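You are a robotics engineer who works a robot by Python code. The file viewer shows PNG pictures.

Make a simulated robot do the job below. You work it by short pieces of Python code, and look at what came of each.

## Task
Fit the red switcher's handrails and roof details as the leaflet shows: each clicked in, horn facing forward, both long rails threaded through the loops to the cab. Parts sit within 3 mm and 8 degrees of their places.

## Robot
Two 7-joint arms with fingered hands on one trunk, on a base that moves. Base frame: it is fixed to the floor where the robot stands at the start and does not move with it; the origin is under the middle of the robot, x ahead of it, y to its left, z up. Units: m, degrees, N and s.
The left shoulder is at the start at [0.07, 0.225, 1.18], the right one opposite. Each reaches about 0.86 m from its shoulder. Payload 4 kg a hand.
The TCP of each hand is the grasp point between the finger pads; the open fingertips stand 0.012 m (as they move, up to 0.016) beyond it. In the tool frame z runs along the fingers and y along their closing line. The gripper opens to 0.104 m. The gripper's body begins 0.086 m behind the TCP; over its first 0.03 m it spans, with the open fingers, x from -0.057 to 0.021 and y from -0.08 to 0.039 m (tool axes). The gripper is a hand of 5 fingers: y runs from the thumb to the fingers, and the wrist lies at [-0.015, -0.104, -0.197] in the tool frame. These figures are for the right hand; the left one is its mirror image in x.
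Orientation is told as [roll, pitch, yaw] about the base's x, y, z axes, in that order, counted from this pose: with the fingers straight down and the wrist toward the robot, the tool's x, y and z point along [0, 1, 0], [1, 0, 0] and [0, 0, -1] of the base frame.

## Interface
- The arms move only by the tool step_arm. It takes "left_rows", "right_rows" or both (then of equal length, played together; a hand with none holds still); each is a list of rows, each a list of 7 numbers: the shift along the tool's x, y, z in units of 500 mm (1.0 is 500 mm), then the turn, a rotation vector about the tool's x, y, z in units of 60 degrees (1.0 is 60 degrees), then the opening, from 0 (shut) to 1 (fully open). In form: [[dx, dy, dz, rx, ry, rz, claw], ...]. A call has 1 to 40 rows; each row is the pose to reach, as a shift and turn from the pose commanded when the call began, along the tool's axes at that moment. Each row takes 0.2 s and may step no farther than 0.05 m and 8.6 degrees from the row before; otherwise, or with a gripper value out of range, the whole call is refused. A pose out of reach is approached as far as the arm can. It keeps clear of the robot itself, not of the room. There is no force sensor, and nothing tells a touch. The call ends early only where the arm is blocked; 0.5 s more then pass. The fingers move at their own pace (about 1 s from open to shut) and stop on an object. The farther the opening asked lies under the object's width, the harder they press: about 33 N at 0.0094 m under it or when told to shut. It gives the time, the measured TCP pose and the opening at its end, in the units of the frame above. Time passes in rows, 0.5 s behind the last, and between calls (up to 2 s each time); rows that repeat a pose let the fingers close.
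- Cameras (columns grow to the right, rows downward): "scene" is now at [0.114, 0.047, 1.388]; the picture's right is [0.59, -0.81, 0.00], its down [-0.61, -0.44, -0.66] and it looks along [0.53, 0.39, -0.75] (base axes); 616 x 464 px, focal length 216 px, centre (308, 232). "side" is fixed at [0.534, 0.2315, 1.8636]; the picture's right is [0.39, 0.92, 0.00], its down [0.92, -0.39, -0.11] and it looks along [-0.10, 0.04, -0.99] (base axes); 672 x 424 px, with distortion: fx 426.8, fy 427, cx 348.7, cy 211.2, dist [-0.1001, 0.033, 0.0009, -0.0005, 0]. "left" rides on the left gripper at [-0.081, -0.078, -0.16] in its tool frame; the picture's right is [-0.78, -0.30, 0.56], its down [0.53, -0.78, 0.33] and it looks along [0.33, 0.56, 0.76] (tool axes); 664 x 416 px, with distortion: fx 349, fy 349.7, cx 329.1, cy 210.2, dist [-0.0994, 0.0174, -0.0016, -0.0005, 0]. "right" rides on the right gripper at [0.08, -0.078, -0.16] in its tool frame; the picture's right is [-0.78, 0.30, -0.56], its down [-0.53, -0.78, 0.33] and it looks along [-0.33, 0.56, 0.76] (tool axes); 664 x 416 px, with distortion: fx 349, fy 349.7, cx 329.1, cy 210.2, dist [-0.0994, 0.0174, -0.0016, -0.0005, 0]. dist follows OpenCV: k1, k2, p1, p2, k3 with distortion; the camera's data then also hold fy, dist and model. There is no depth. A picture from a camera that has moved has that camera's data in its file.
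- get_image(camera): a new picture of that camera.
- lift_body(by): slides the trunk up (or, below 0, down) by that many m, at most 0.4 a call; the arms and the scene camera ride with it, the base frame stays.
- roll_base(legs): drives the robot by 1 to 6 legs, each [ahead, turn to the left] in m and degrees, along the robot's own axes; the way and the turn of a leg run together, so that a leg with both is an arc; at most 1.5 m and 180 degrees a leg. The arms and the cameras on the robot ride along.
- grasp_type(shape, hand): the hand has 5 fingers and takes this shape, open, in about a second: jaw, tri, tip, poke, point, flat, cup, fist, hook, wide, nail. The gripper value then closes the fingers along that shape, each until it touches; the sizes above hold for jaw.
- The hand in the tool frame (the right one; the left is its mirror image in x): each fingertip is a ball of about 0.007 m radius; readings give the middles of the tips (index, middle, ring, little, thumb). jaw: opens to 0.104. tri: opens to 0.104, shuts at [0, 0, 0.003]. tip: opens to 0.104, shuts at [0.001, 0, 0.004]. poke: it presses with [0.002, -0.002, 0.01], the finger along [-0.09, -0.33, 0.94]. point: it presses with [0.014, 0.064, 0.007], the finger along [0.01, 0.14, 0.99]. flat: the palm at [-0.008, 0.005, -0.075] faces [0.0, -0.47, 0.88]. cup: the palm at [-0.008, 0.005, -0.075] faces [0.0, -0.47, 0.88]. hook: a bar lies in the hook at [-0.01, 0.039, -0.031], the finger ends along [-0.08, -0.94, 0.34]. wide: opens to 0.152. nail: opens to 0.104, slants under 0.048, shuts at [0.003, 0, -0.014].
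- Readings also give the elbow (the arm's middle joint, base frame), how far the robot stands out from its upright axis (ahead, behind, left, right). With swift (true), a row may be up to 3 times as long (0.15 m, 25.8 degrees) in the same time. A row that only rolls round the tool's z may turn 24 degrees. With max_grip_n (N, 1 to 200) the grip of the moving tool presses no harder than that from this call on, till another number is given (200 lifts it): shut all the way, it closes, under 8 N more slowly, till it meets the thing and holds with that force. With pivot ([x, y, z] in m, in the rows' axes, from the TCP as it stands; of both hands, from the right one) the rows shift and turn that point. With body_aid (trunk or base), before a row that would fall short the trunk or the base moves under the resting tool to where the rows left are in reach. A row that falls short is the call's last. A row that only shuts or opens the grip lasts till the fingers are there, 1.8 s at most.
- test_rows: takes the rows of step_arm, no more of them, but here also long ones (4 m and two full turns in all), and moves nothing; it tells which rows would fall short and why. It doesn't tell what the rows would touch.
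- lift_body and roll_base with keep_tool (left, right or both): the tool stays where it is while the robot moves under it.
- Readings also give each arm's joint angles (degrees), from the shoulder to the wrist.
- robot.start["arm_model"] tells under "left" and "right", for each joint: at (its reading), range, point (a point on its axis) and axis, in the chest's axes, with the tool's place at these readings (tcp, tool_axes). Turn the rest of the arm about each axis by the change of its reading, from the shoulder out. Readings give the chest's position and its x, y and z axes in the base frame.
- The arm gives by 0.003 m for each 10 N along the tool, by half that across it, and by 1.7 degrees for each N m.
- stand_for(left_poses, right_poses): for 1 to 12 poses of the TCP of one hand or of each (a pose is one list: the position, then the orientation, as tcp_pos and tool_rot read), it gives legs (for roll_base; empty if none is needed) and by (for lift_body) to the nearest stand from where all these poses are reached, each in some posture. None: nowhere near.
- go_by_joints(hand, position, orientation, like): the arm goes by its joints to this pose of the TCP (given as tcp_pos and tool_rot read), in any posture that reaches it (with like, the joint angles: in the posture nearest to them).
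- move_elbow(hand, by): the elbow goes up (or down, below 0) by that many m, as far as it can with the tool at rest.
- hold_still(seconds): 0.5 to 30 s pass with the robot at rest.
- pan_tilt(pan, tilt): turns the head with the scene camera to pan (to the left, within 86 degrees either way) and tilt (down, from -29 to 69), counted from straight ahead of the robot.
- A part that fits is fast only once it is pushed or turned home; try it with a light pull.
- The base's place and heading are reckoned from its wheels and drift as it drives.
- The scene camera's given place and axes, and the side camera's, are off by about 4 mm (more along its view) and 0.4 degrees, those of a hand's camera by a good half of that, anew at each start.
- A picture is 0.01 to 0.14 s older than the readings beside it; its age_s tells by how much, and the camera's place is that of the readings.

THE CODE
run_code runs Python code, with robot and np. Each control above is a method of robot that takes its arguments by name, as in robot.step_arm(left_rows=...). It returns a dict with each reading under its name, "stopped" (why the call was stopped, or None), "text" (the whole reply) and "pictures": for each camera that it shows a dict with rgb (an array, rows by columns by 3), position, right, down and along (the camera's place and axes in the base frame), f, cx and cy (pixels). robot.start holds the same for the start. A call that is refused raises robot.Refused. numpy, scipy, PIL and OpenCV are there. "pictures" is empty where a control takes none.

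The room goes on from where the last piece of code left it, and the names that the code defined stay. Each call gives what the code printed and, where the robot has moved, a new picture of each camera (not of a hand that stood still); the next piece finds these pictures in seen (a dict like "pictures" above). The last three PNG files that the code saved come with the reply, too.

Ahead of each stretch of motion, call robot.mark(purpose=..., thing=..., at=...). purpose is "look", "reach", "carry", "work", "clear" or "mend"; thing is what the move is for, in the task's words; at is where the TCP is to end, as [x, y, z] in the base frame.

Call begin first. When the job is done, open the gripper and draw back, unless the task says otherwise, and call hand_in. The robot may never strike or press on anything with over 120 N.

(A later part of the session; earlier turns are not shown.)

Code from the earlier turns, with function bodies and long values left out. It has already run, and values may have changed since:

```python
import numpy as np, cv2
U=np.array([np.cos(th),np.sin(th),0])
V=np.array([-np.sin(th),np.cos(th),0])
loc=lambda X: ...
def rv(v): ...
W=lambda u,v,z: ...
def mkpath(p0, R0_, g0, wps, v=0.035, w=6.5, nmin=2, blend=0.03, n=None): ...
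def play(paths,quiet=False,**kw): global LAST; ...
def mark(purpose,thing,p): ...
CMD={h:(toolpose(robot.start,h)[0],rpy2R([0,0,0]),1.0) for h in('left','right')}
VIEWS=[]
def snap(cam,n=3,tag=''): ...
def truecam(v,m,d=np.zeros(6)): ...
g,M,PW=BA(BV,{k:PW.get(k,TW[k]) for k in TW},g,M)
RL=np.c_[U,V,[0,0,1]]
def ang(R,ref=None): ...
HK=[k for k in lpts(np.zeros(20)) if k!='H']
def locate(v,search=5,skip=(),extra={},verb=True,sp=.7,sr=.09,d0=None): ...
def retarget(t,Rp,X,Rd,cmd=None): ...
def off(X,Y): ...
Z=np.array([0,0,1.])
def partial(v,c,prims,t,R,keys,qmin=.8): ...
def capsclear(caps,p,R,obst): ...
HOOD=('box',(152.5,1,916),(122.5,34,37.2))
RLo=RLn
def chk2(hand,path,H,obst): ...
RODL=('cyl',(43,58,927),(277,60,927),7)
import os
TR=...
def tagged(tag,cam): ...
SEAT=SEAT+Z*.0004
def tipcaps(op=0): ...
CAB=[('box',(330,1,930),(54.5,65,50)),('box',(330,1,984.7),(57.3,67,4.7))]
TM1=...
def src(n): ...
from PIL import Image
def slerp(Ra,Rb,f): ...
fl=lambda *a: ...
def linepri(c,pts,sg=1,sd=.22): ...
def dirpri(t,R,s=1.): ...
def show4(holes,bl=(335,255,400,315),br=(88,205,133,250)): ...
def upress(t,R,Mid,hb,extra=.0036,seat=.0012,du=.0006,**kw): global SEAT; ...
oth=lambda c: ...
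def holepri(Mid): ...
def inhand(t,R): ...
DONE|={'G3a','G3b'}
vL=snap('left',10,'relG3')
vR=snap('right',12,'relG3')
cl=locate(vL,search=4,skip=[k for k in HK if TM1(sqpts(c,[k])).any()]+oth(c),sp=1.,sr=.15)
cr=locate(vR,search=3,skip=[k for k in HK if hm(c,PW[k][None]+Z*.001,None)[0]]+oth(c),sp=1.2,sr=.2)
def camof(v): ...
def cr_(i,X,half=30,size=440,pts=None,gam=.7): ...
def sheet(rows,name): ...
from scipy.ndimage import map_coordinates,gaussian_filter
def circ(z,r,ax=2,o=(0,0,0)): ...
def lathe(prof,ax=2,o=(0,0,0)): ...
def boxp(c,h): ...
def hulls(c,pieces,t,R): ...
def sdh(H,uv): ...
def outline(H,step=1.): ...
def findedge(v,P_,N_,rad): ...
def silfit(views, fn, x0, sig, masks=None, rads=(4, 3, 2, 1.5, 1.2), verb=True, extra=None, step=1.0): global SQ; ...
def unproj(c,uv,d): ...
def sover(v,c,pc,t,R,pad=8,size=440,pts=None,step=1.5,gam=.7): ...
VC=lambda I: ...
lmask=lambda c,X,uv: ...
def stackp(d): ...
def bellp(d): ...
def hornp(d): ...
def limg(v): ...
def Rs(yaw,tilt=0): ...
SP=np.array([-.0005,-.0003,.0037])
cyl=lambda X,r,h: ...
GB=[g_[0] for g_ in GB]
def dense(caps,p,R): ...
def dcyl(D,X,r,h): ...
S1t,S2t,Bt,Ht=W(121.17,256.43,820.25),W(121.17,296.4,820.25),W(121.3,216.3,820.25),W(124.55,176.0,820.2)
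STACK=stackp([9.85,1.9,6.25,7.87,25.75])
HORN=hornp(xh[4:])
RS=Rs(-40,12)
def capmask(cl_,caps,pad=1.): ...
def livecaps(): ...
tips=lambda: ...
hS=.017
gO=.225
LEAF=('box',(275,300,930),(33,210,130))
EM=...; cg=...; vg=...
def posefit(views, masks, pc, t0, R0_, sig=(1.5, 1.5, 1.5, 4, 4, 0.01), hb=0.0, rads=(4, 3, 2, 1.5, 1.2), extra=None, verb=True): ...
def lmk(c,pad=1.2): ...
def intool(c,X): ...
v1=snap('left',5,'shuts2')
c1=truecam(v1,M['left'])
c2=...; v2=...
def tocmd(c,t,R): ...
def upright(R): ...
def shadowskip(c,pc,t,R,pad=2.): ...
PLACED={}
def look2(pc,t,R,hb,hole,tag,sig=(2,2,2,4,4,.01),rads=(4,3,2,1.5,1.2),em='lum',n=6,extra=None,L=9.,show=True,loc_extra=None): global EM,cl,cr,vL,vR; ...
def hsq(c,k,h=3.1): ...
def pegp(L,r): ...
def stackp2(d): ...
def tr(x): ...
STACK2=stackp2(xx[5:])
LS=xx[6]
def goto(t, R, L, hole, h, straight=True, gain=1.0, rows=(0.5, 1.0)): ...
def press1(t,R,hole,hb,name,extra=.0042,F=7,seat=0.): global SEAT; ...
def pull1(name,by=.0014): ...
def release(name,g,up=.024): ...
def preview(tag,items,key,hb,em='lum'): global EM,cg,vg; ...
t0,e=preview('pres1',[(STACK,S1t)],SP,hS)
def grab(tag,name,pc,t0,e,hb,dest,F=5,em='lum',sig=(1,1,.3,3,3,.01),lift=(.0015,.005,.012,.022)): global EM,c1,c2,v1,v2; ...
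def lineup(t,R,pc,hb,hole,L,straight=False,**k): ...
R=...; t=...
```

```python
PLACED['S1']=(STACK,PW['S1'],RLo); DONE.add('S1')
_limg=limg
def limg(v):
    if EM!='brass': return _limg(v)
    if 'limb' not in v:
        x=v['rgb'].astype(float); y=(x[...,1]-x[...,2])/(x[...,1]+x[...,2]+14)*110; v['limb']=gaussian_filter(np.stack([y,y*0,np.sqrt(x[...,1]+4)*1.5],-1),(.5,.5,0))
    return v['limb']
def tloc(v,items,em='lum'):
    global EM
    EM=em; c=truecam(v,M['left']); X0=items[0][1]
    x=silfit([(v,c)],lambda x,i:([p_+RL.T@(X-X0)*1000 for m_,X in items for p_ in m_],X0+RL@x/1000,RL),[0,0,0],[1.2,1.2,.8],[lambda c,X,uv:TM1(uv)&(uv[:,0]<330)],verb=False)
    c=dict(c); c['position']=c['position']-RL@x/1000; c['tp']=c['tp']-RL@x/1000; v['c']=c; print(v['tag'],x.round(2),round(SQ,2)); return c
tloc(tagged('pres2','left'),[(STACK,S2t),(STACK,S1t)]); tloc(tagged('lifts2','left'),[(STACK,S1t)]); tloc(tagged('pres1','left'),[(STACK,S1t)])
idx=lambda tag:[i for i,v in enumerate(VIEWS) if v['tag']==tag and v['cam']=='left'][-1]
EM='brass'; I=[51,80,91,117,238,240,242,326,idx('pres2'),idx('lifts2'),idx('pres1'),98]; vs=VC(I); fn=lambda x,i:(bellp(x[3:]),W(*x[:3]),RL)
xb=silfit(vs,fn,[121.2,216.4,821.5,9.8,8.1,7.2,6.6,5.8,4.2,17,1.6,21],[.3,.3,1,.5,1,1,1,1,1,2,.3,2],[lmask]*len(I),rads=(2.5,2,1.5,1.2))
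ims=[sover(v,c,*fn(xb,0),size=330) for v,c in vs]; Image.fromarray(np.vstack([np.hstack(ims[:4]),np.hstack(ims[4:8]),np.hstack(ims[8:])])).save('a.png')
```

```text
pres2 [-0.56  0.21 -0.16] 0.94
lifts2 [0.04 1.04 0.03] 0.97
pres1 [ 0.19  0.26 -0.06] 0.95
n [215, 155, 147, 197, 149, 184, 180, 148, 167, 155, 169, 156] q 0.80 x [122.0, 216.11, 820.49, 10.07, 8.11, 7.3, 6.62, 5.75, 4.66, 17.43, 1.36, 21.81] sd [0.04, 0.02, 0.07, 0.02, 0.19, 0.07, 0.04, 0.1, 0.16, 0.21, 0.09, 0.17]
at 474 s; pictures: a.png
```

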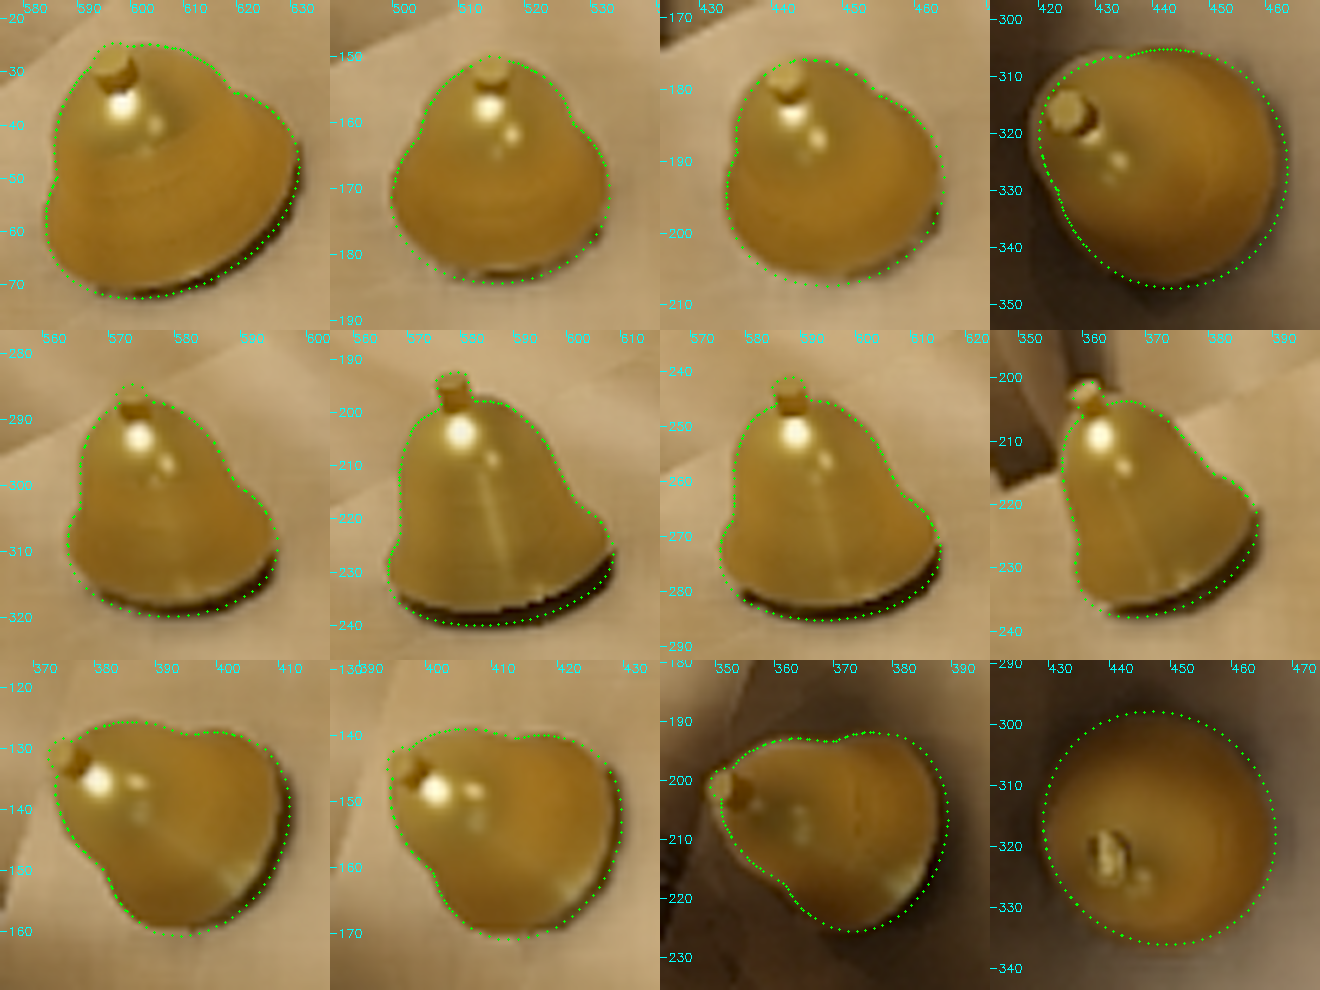

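```python
def bellq(d):
    z0,r0,r1,r2,r3,r4,r5,hh,rk,hk=d
    return lathe([(z0,r0),(z0+.8,r0-.15),(4.2,r1),(8.2,r2),(12.2,r3),(hh-3,r4),(hh-1,r5),(hh,rk+.8)])+lathe([(hh-.5,rk),(hk,rk)])
BD0=[1.2,9.9,8.2,7.3,6.65,5.85,4.6,17.8,1.5,22.]; BELL=bellq(BD0); Bt=W(121.8,216.2,820.25); hB=.011
pg=Bt+Z*hB-RS@SP+V*.0004+U*.0005; Rc=CMD['left'][1]; st0=(SEAT+Z*.024,Rc,gO)
wps=[(W(135,70,1012),slerp(Rc,RS,.3),gO),(W(123,192,925),slerp(Rc,RS,.9),gO),(pg+Z*.042,RS,gO),(pg+Z*.012,RS,gO)]
path=mkpath(*st0,wps,v=.036,blend=.035)+[(pg+Z*.004,RS,gO),(pg,RS,gO)]
OB=fl(HOOD,RODL,CAB,GB,TR[0],TR[1],LEAF,('box',(165,190,830),(4,20,12)),('box',(180,190,830),(22,4,12)))
cl_=np.min([capsclear(tipcaps(11),a,b,OB) for a,b,_ in path],0).round(0); print(cl_,[round(min(dcyl(dense(tipcaps(11),a,b),X,r_,h_) for a,b,_ in path),1) for X,r_,h_ in((Bt,7.3,18),(Bt,10,2.5),(PW['S1'],8,26),(PW['S2'],8,26))])
if cl_.min()>2:
    release('second exhaust stack',gO); print(tips())
    mark('reach','bell',pg); play({'left':path},quiet=True)
    t0,e=preview('prebell',[(BELL,Bt),(HORN,Ht)],SP,hB,em='chr')
```

```text
[ 35.  51. 109. 103.  77.  25.  58.  89.   3.   5.  65.  12.   9.] [np.float64(3.9), np.float64(4.3), np.float64(10.1), np.float64(16.7)]
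[[0.5, 19.0, 3.4], [-0.5, -20.6, 2.5]]
n [321] q 0.71 x [1.22, 1.09, -0.42] sd [0.24, 0.06, 0.28]
pinch error [ 1.52  0.13 -0.96] [[0.5, 19.0, 3.4], [-0.5, -20.6, 2.5]]
at 480 s; pictures: scene, right, left, side, a.png
```

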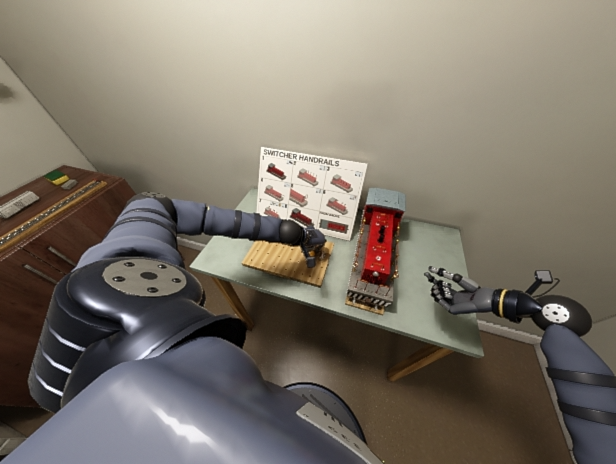

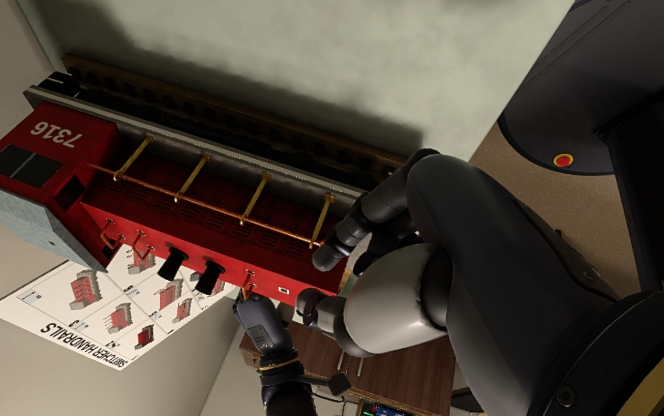

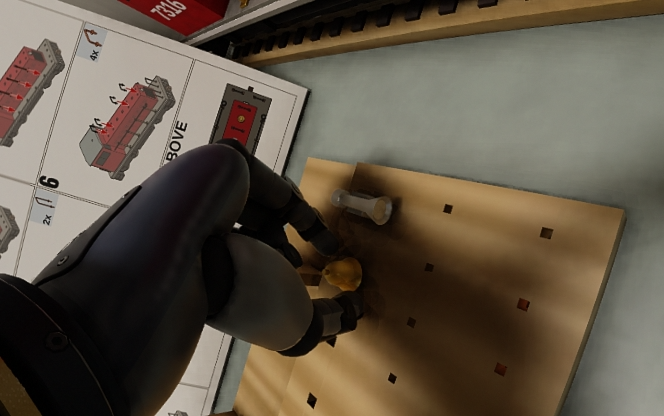

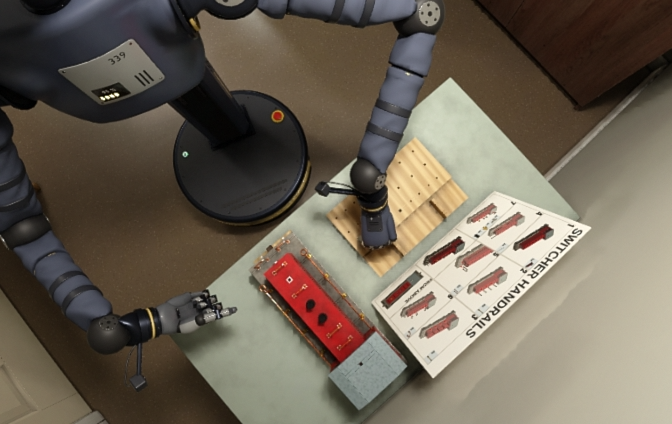

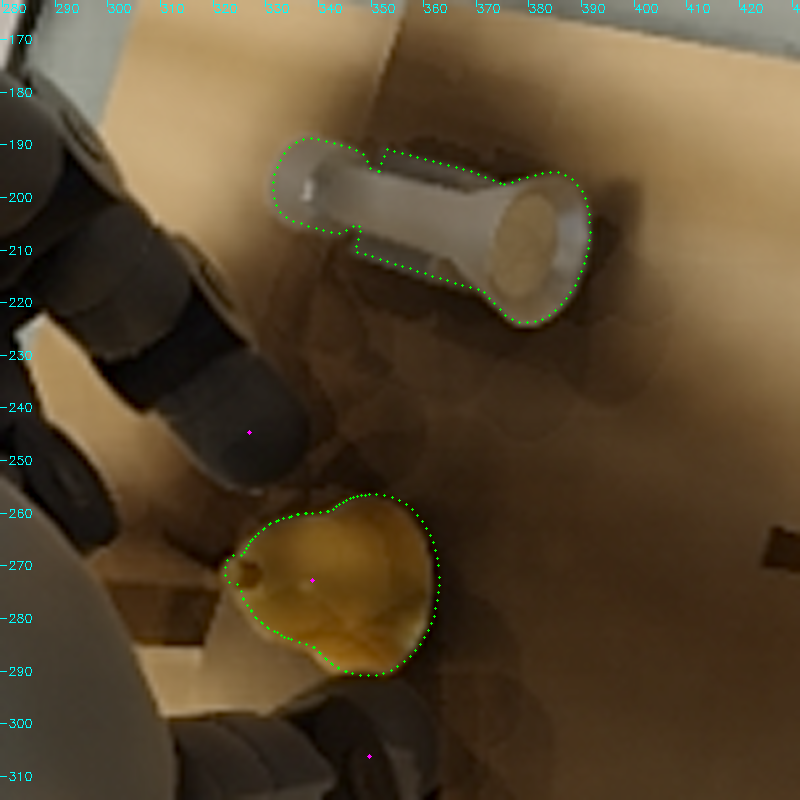

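```python
EM='brass'; t0,R_=posefit([(vg,cg)],[lmk(cg,1.5)],BELL,t0,RL,sig=(1,1,.3,.01,.01,.01),rads=(2.5,2,1.5,1.2)); e=t0+Z*hB-cg['tp']-cg['tR']@SP; print(RL.T@e*1000)
t,R=grab('bell','bell',BELL,t0,U*.0007+V*.0005-Z*.0004,hB,PW['B']+Z*.015,em='brass')
```

```text
n [151] q 0.71 x [-0.18, 0.21, -0.26, -0.0, 0.0, 0.0] sd [0.28, 0.11, 0.28, 0.01, 0.01, 0.01]
[ 1.34264699  0.34165944 -1.22577021]
[[-0.8, 10.8, 3.9], [0.5, -15.0, 2.9]]
n [97] q 0.78 x [0.19, 0.6, -0.11, 3.85, -5.89, 0.0] sd [0.33, 0.19, 0.29, 0.95, 1.28, 0.01]
[ 0.19  0.6  -0.11] [ 3.8 -5.9  0. ] [-0.3 -0.6  4.6]
at 481 s; pictures: scene, right, left, side, a.png
```

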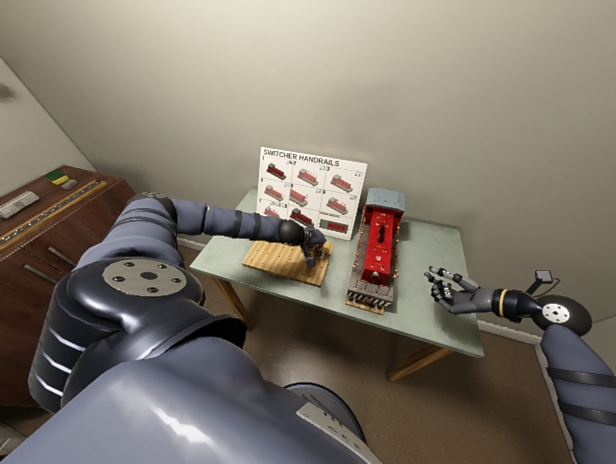

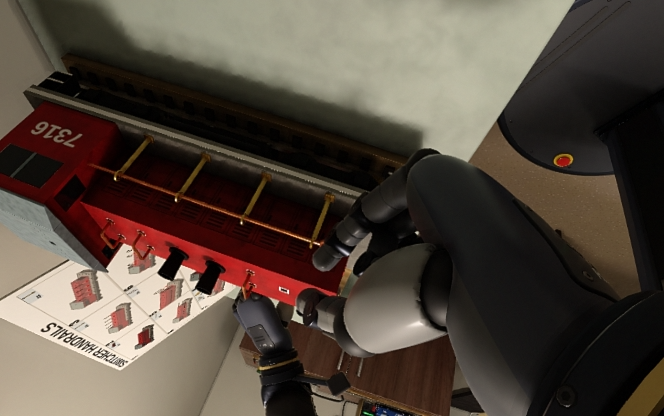

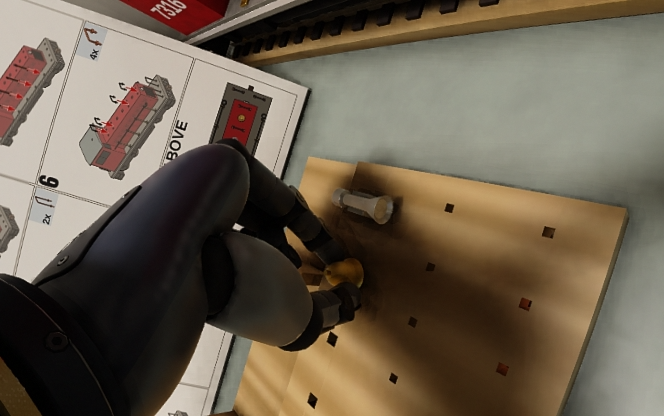

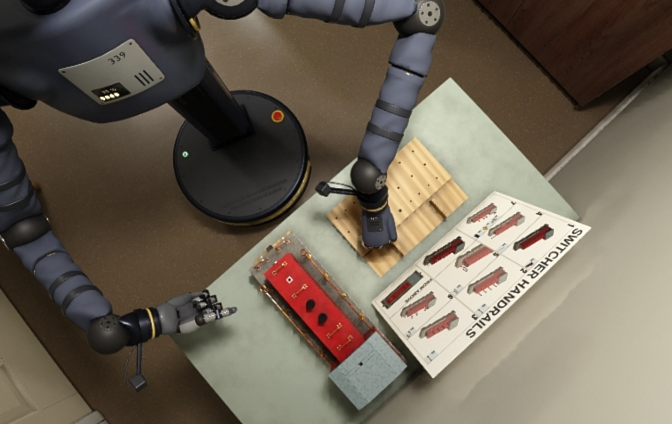

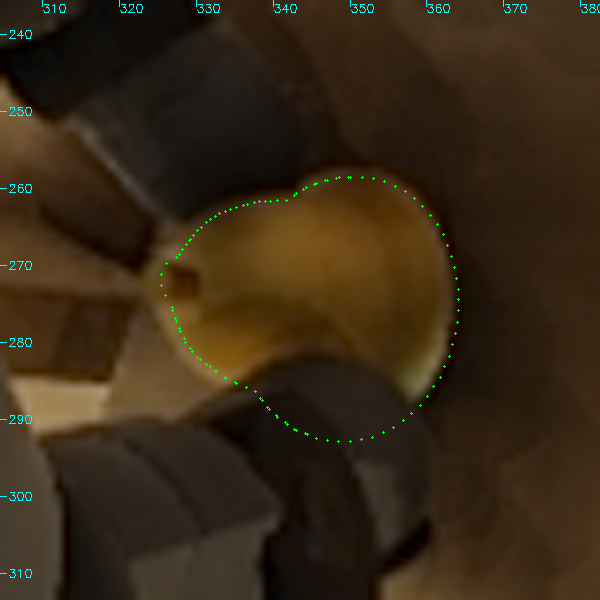

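```python
p,Rc,_=CMD['left']; mark('carry','bell',PW['B']+Z*.015)
play({'left':[(p+Z*z_,Rc,0.) for z_ in(.0015,.005,.012,.022)]},quiet=True); print(tips())
v2=snap('left',6,'liftbell'); c2=truecam(v2,M['left'])
ims=[]
for em in('lum','chr','mix'):
    EM=em; t,R=posefit([(v2,c2)],[lmk(c2)],BELL,c2['tp']+c2['tR']@np.array([.0001,-.0005,.0042])-Z*hB,RL,sig=(.7,.7,.7,3,3,.01),hb=hB,rads=(2.5,2,1.5,1.2)); print(ang(R,RL).round(1),intool(c2,t+R@[0,0,hB])); ims.append(sover(v2,c2,BELL,t,R,size=440,pad=12))
Image.fromarray(np.hstack(ims)).save('a.png')
```

```text
[[-0.8, 10.8, 3.9], [0.5, -15.0, 2.9]]
n [93] q 0.86 x [-0.08, 0.24, 0.24, -1.54, -1.78, 0.0] sd [0.45, 0.16, 0.49, 0.99, 1.55, 0.01]
[-1.5 -1.8  0. ] [ 0.3 -0.7  4. ]
n [94] q 0.81 x [-0.08, -0.41, -0.49, -1.22, -0.28, 0.0] sd [0.43, 0.15, 0.49, 0.92, 1.51, 0.01]
[-1.2 -0.3  0. ] [-0.4 -0.3  4.6]
n [98] q 0.78 x [-0.27, 0.18, 0.27, -2.22, -0.86, -0.0] sd [0.44, 0.15, 0.49, 1.02, 1.65, 0.01]
[-2.2 -0.9 -0. ] [ 0.1 -0.8  3.9]
at 482 s; pictures: scene, left, side, a.png
```

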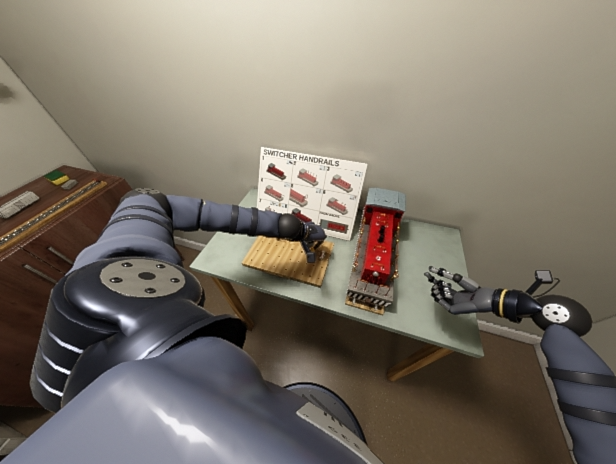

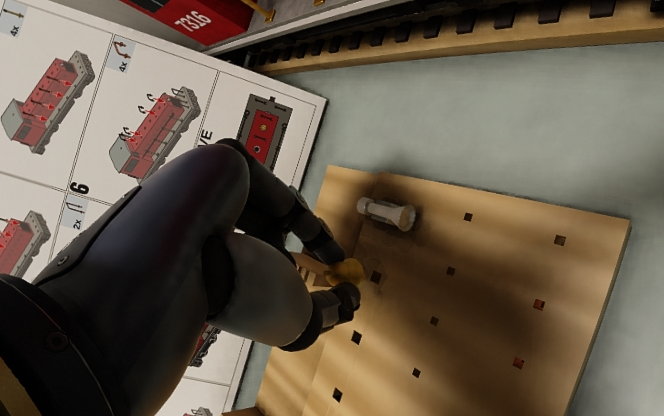

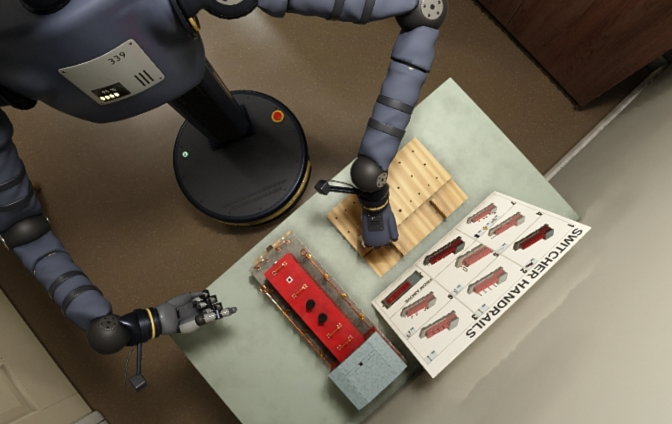

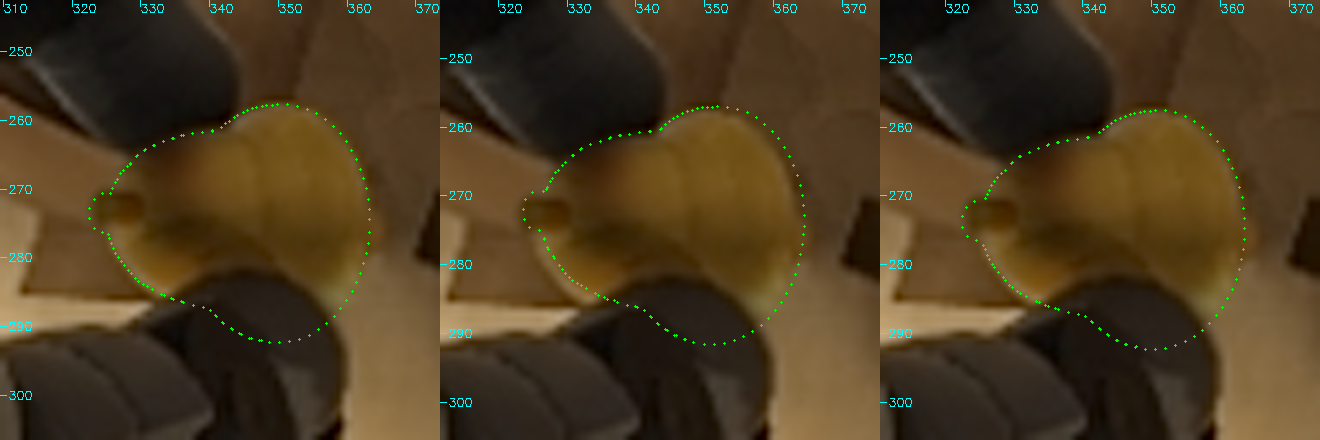

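```python
t=c2['tp']+c2['tR']@np.array([.0001,-.0006,.0041]); R=RL@rv([-1,-1,0]); t=t-R@[0,0,hB]
tcm,Rcm=tocmd(c2,t,R); Xh=PW['B']+Z*.017; Rd=RLo@RL.T@upright(Rcm)
tg=retarget(tcm,Rcm,Xh+V*.0008+U*.0004,Rd); Rc=CMD['left'][1]
wps=[(W(118,198,920),slerp(Rc,tg[1],.3),0.),(W(88,90,1008),slerp(Rc,tg[1],.8),0.),(tg[0]+Z*.022+V*.015,tg[1],0.),(tg[0]+Z*.008,tg[1],0.)]
path=mkpath(*CMD['left'],wps,v=.032,blend=.03)+[(tg[0]+Z*.003,tg[1],0.),tg]
for a,b,_ in path: print((loc(a)*1000).round(0),end=' ')
print('to stack',min(dcyl(dense(tipcaps(5),a,b),PW['S1'],8,26) for a,b,_ in path),'seated',capsclear(tipcaps(10),tg[0]-Z*.019,tg[1],GB).round(0))
BELL2=BELL+lathe([(-LS,1.4),(-LS+1.3,2.5),(2,2.5)])
if chk2('left',path,tipcaps(5),fl(HOOD,RODL,CAB,GB,TR[0],TR[1],LEAF)):
    play({'left':path},quiet=True)
    t,R=look2(BELL2,Xh,Rd,hB,'B','hovB',L=LS,em='mix')
```

```text
[123. 215. 861.] [122. 211. 876.] [119. 203. 900.] [115. 188. 926.] [109. 167. 945.] [103. 144. 964.] [ 97. 122. 982.] [ 91.  98. 999.] [  85.   70. 1007.] [  80.   40. 1007.] [  77.   15. 1004.] [ 76.   2. 997.] [ 76.  -1. 993.] [ 76.  -1. 988.] [ 76.  -1. 985.] to stack 41.9517271840134 seated [  6.   5. 106. 138.]
left 15 q min [ 47.  36. -77. 108.  31. -84.  37.] max [ 65.  68. -72. 122.  42. -44.  49.] end [ 64.  36. -76. 113.  36. -83.  49.] elbow [0.32 0.4  1.16] lowest elbow 1.16
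  min clear [ 20.  60. 150. 146.  17.  18.  92. 114.  30.  12.  73.]
   every row is in reach
left marks [] rms 0.00 d [0. 0. 0. 0. 0. 0.] true-cmd [-0.48 -0.97 -0.74] [ 0.04 -0.17 -0.06]
right marks ['B'] rms 0.00 d [ 0.04  0.08  0.2   0.01  0.   -0.  ] true-cmd [-0.01 -0.21 -0.61] [-0.15  0.13  0.21]
n [104, 84] q 0.73 x [-1.2, -0.77, 0.88, 1.41, -0.26, -0.0] sd [0.14, 0.09, 0.16, 0.68, 0.77, 0.01]
  tilt [ 1.4 -0.3 -0.1] pinch in tool [-0.7 -1.2  2.3] base [-1.15 -0.5  17.88] peg tip [-1.11 -0.29  9.2 ] [[-0.8, 10.8, 3.9], [0.7, -14.1, 2.9]]
at 486 s; pictures: scene, left, side, a.png
```

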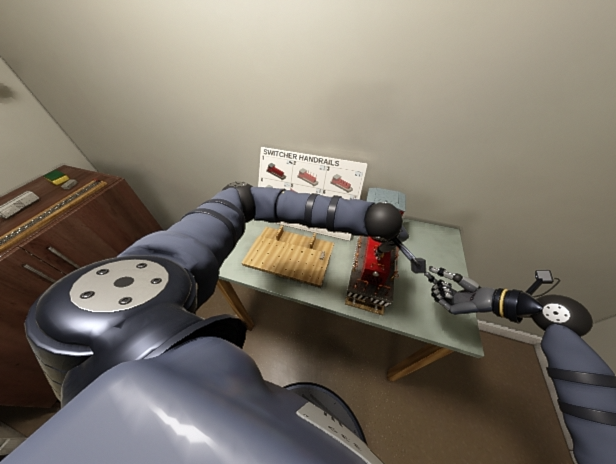

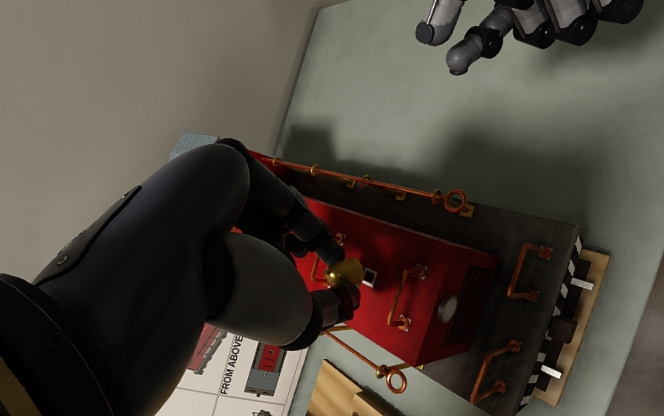

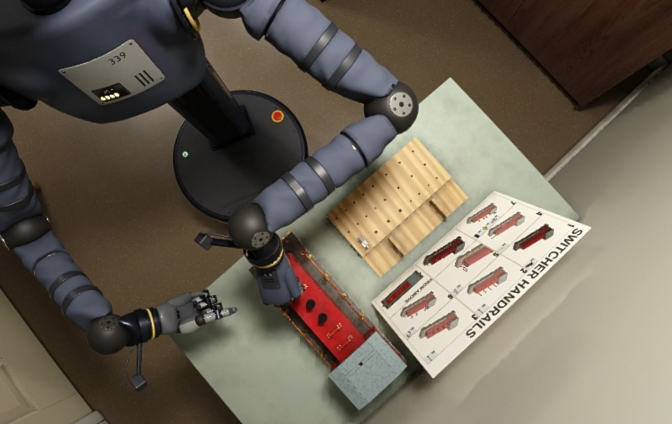

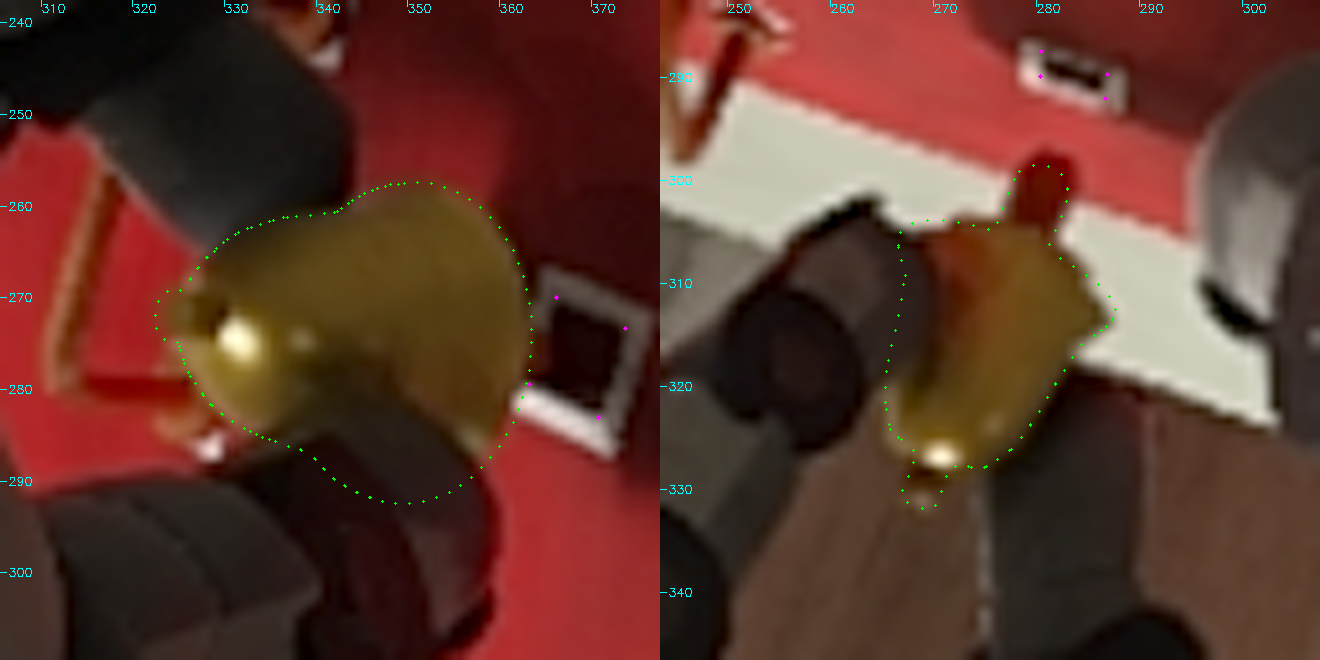

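```python
BO=[('cyl',(0,0,1),(0,0,3),10.3),('cyl',(0,0,3),(0,0,18),7.5),('cyl',(0,0,-9),(0,0,1),2.6)]
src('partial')
ex=partial(vL,cl,BO,t,R,['B'],qmin=.7); cl=locate(vL,search=4,skip=list(HK),sp=1.,sr=.15,extra=ex)
m=lmk(cl); P0=t+R@[0,0,hB]
def tr(x): R_=RL@rv([x[3],x[4],0])@RL.T@R; return P0+RL@x[:3]/1000-R_@[0,0,hB],R_
bp=lambda d:bellq(d)+lathe([(-LS,1.4),(-LS+1.3,2.6),(3,2.6)])
for em in('lum','mix'):
    EM=em; xx=silfit([(vL,cl),(vR,cr)],lambda x,i:(bp(x[5:]),*tr(x)),[0,0,-.8,0,0]+list(np.array(BD0)+[.8,0,0,0,0,0,0,.6,0,.5]),[1,1,1,2,2]+[1,.3,.5,.3,.3,.3,.5,1,.2,1],[m,m],rads=(2,1.5,1.2,1.2),step=.7)
    t1,R1=tr(xx); print(ang(R1,RLo).round(1),off(t1+R1@[0,0,-LS/1000],PW['B']),intool(cl,t1+R1@[0,0,hB]))
    Image.fromarray(np.hstack([sover(v,c,bp(xx[5:]),t1,R1,size=660,pad=10,pts=hsq(c,'B')) for v,c in((vL,cl),(vR,cr))])).save('a.png' if em=='lum' else 'b.png')
```

```text
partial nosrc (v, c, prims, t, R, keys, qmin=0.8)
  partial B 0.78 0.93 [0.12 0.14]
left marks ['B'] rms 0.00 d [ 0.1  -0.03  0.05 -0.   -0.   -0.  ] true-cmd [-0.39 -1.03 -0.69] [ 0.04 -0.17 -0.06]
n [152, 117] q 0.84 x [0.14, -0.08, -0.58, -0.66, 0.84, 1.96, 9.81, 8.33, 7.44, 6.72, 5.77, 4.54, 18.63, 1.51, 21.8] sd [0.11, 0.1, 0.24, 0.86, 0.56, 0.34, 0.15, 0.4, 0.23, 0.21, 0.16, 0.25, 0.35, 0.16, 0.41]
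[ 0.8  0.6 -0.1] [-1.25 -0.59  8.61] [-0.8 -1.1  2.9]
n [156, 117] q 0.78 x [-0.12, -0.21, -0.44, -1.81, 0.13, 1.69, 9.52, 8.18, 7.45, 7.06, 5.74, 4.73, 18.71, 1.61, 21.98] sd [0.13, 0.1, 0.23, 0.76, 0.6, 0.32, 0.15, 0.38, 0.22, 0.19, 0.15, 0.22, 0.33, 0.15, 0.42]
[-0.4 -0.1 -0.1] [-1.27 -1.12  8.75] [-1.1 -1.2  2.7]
at 486 s; pictures: a.png, b.png
```

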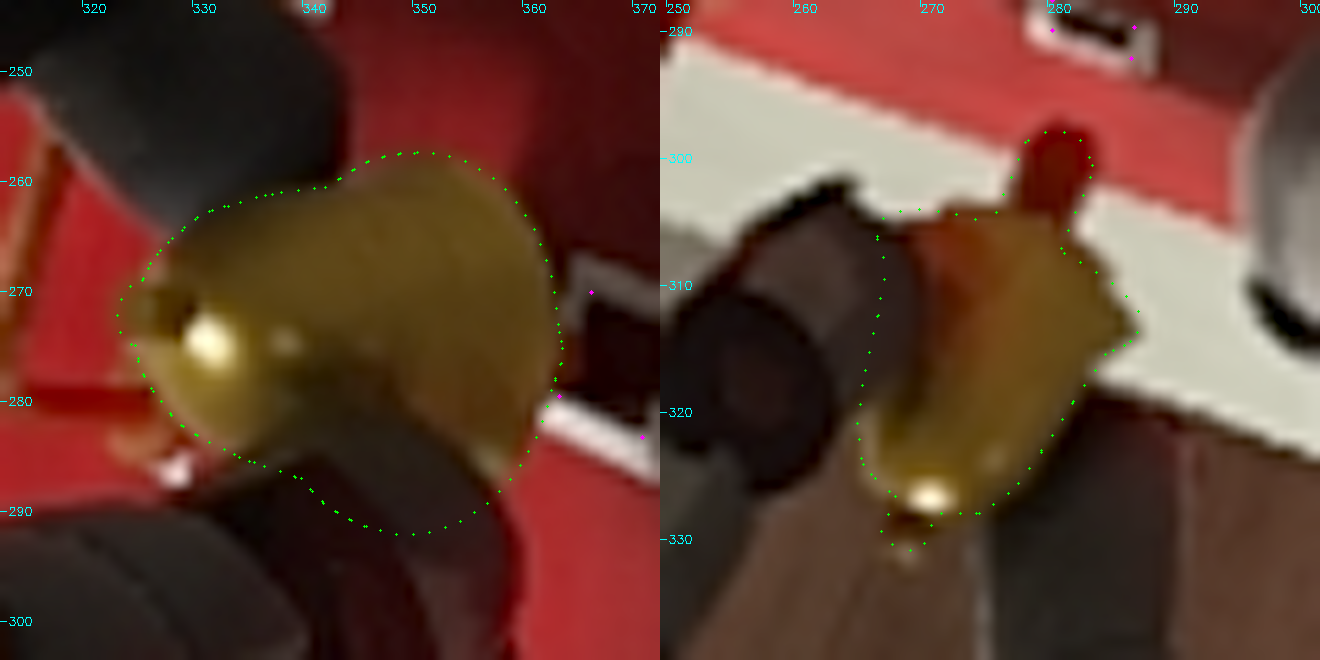

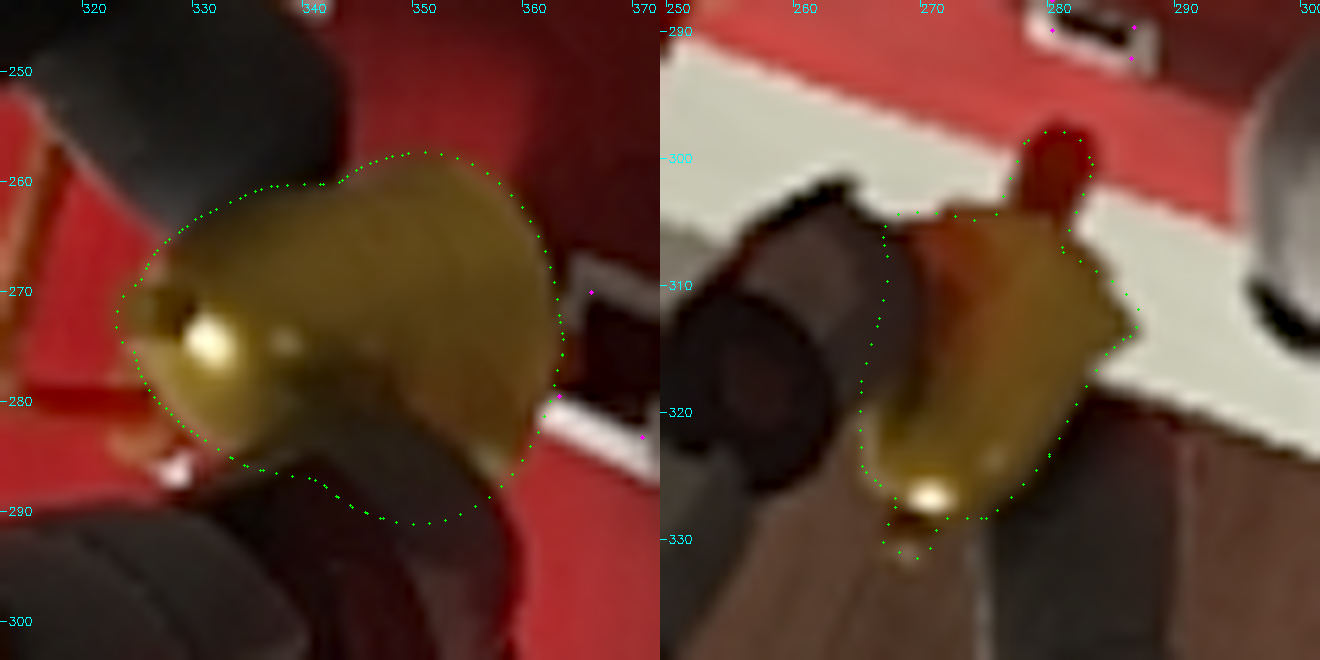

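```python
EM='lum'; xx=silfit([(vL,cl),(vR,cr)],lambda x,i:(bp(x[5:]),*tr(x)),[0,0,-.8,0,0]+list(np.array(BD0)+[.8,0,0,0,0,0,0,.6,0,.5]),[1,1,1,2,2]+[1,.3,.5,.3,.3,.3,.5,1,.2,1],[m,m],rads=(2,1.5,1.2,1.2),step=.7,verb=False)
t,R=tr(xx); BELL2=bp(xx[5:]); BELL=bellq(xx[5:])
X,Rd=goto(t,R,LS,'B',.002,straight=False,gain=1.1)
def lx(v,c):
    try: return partial(v,c,BO,X,Rd,['B'],qmin=.75)
    except Exception as ex_: print('no partial',ex_); return {}
t,R=look2(BELL2,X,Rd,hB,'B','alB',L=LS,rads=(2.5,2,1.5,1.2),loc_extra=lx,sig=(2,2,2,1.5,1.5,.01))
```

```text
left marks [] rms 0.00 d [0. 0. 0. 0. 0. 0.] true-cmd [-1.17 -0.17 -0.6 ] [ 0.11 -0.09 -0.  ]
  partial B 0.67 0.85 [-0.38 -0.76]
right marks ['B'] rms 0.00 d [ 0.2   0.09  0.13  0.01 -0.   -0.01] true-cmd [ 0.02 -0.23 -0.72] [-0.15  0.13  0.25]
n [109, 81] q 0.80 x [-0.59, 0.96, -0.22, -0.8, 0.73, -0.0] sd [0.13, 0.1, 0.15, 0.72, 0.59, 0.01]
  tilt [-0.   1.3 -0.1] pinch in tool [-0.7 -1.   3.3] base [-0.51  0.75 10.47] peg tip [-0.71  0.75  1.78] [[-0.8, 10.8, 3.9], [0.7, -14.1, 2.9]]
at 486 s; pictures: scene, left, side, a.png
```

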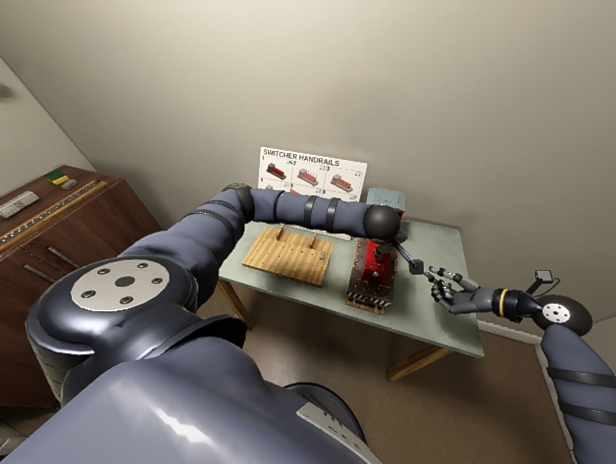

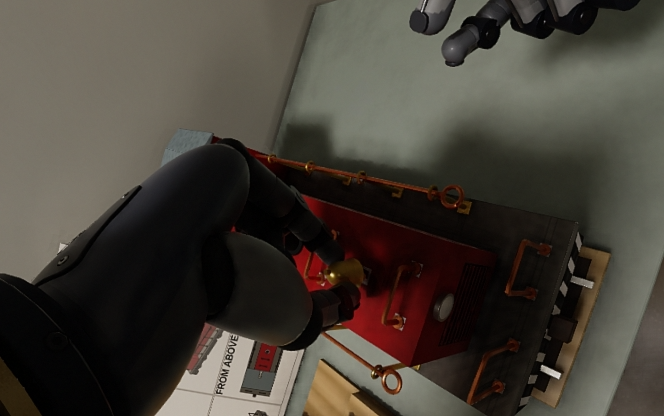

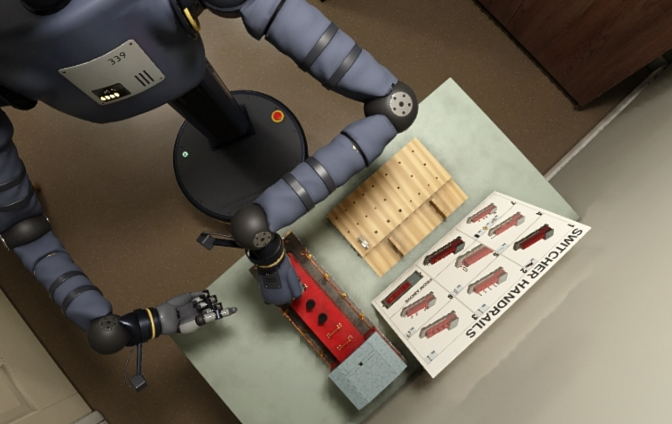

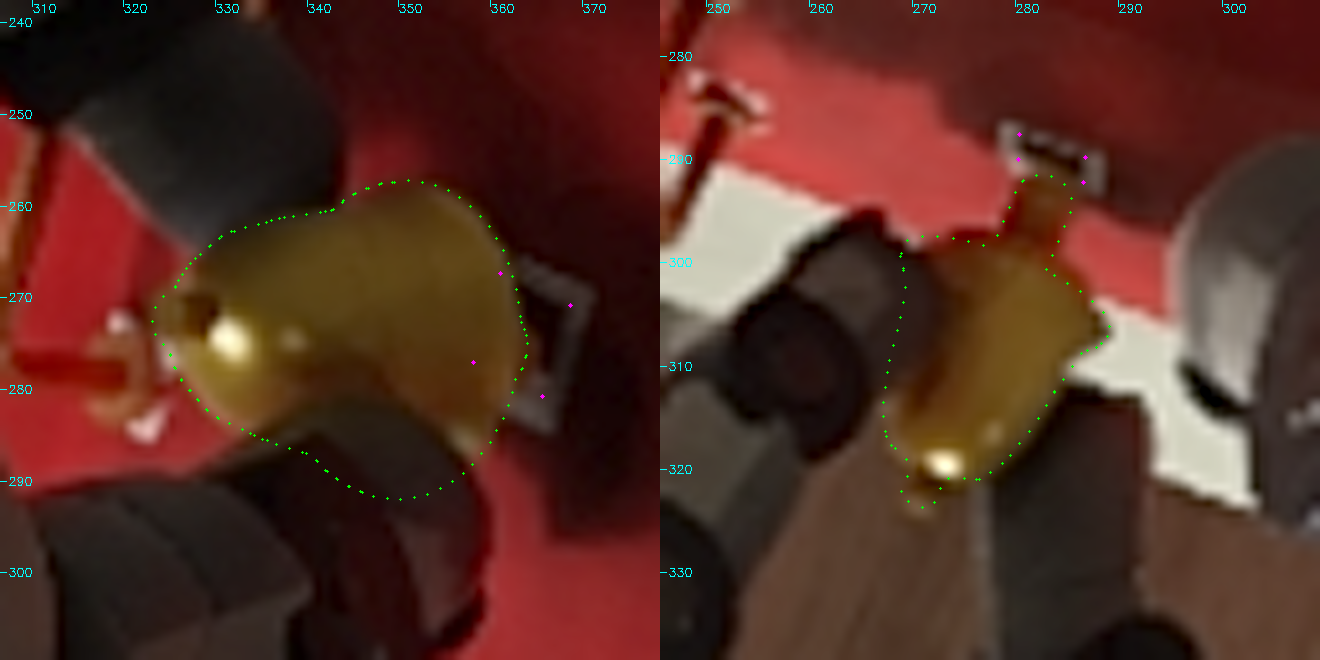

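```python
X,Rd=goto(t,R,LS,'B',-.002,straight=False,gain=.8,rows=(.1,.55,1.))
t,R=look2(BELL2,X,Rd,hB,'B','inB',L=LS,rads=(2.5,2,1.5,1.2),loc_extra=lx,sig=(2,2,2,2.5,2.5,.01))
```

```text
left marks [] rms 0.00 d [0. 0. 0. 0. 0. 0.] true-cmd [-0.93 -0.16 -0.72] [ 0.04 -0.15  0.01]
  partial B 0.33 0.95 [-0.8  -0.96]
right marks ['B'] rms 0.00 d [-0.14  0.02  0.15  0.01  0.    0.01] true-cmd [-0.27 -0.16 -0.61] [-0.15  0.13  0.17]
n [106, 82] q 0.82 x [0.16, -0.0, -0.05, 0.21, -0.78, -0.0] sd [0.13, 0.1, 0.15, 0.81, 0.61, 0.01]
  tilt [ 0.2  0.5 -0.1] pinch in tool [-0.7 -1.   3.2] base [0.37 0.2  6.64] peg tip [ 0.29  0.22 -2.05] [[-0.8, 10.8, 3.9], [0.7, -14.1, 2.9]]
at 487 s; pictures: scene, left, side, a.png
```

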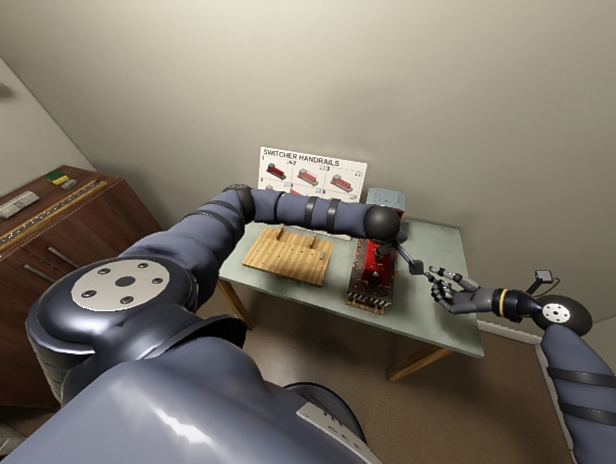

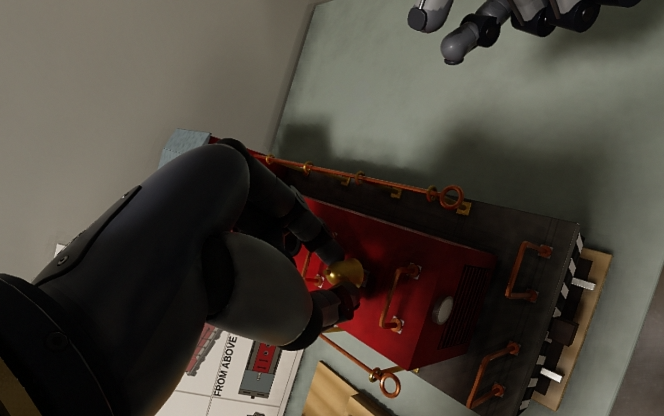

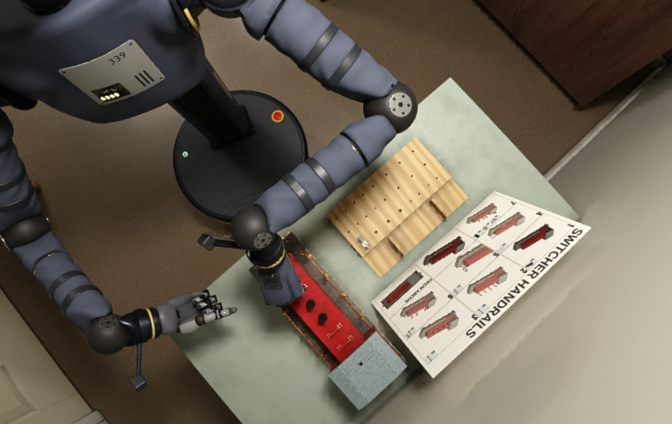

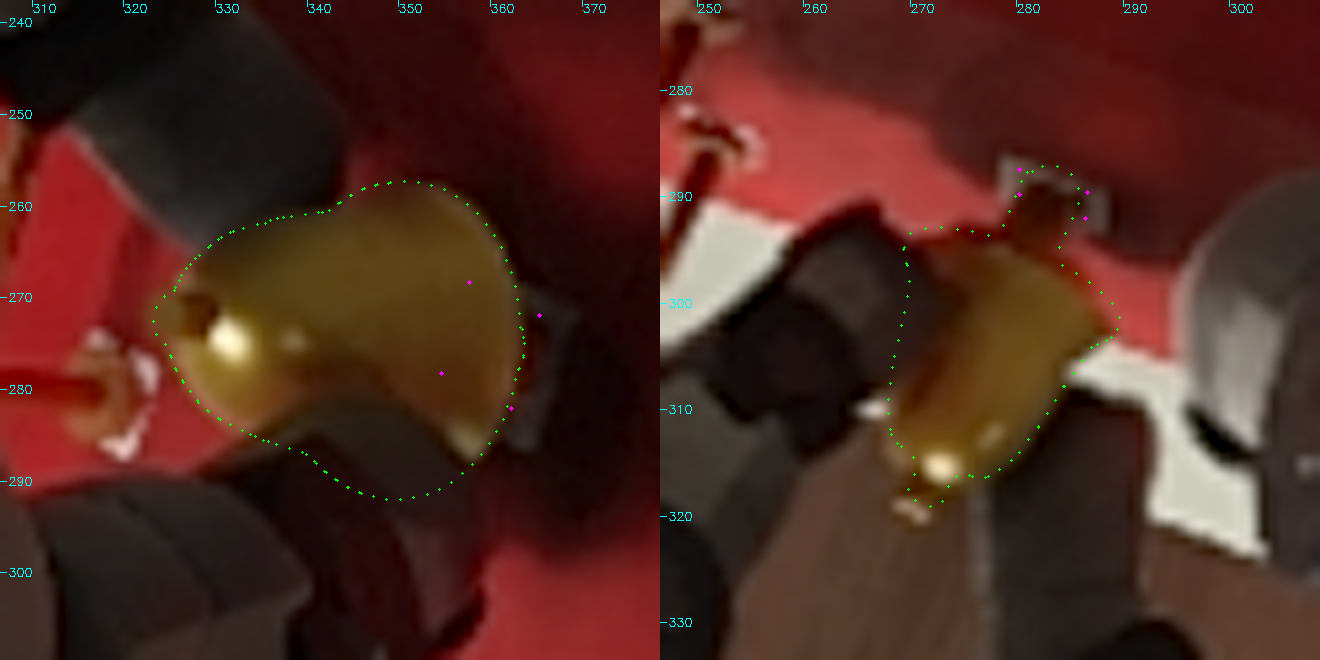

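```python
press1(t,R,'B',hB,'bell')
t,R=look2(BELL,PW['B']+Z*.0003,RLo,hB,'B','prB',rads=(3,2,1.5,1.2),sig=(1,1,2,1.5,1.5,.01)); print(capsclear(livecaps(),cl['tp'],cl['tR'],[HOOD]+GB[:2]).round(1))
```

```text
left marks [] rms 0.00 d [0. 0. 0. 0. 0. 0.] true-cmd [-1.39  0.28  3.8 ] [-0.03 -0.39  0.03]
right marks [] rms 0.00 d [0. 0. 0. 0. 0. 0.] true-cmd [-0.13 -0.16  0.04] [-0.07  0.09  0.27]
n [99, 64] q 0.84 x [0.34, 0.81, 0.3, -0.74, 0.99, 0.0] sd [0.13, 0.11, 0.16, 0.79, 0.91, 0.01]
  tilt [-0.7  1.   0. ] pinch in tool [-0.1 -0.8  3. ] base [0.15 0.67 0.6 ] peg tip [-0.01  0.55 -8.39] [[-0.8, 10.8, 3.9], [0.7, -14.1, 2.9]]
[ 2.9 10.4  9.2]
at 488 s; pictures: scene, right, left, side, a.png
```

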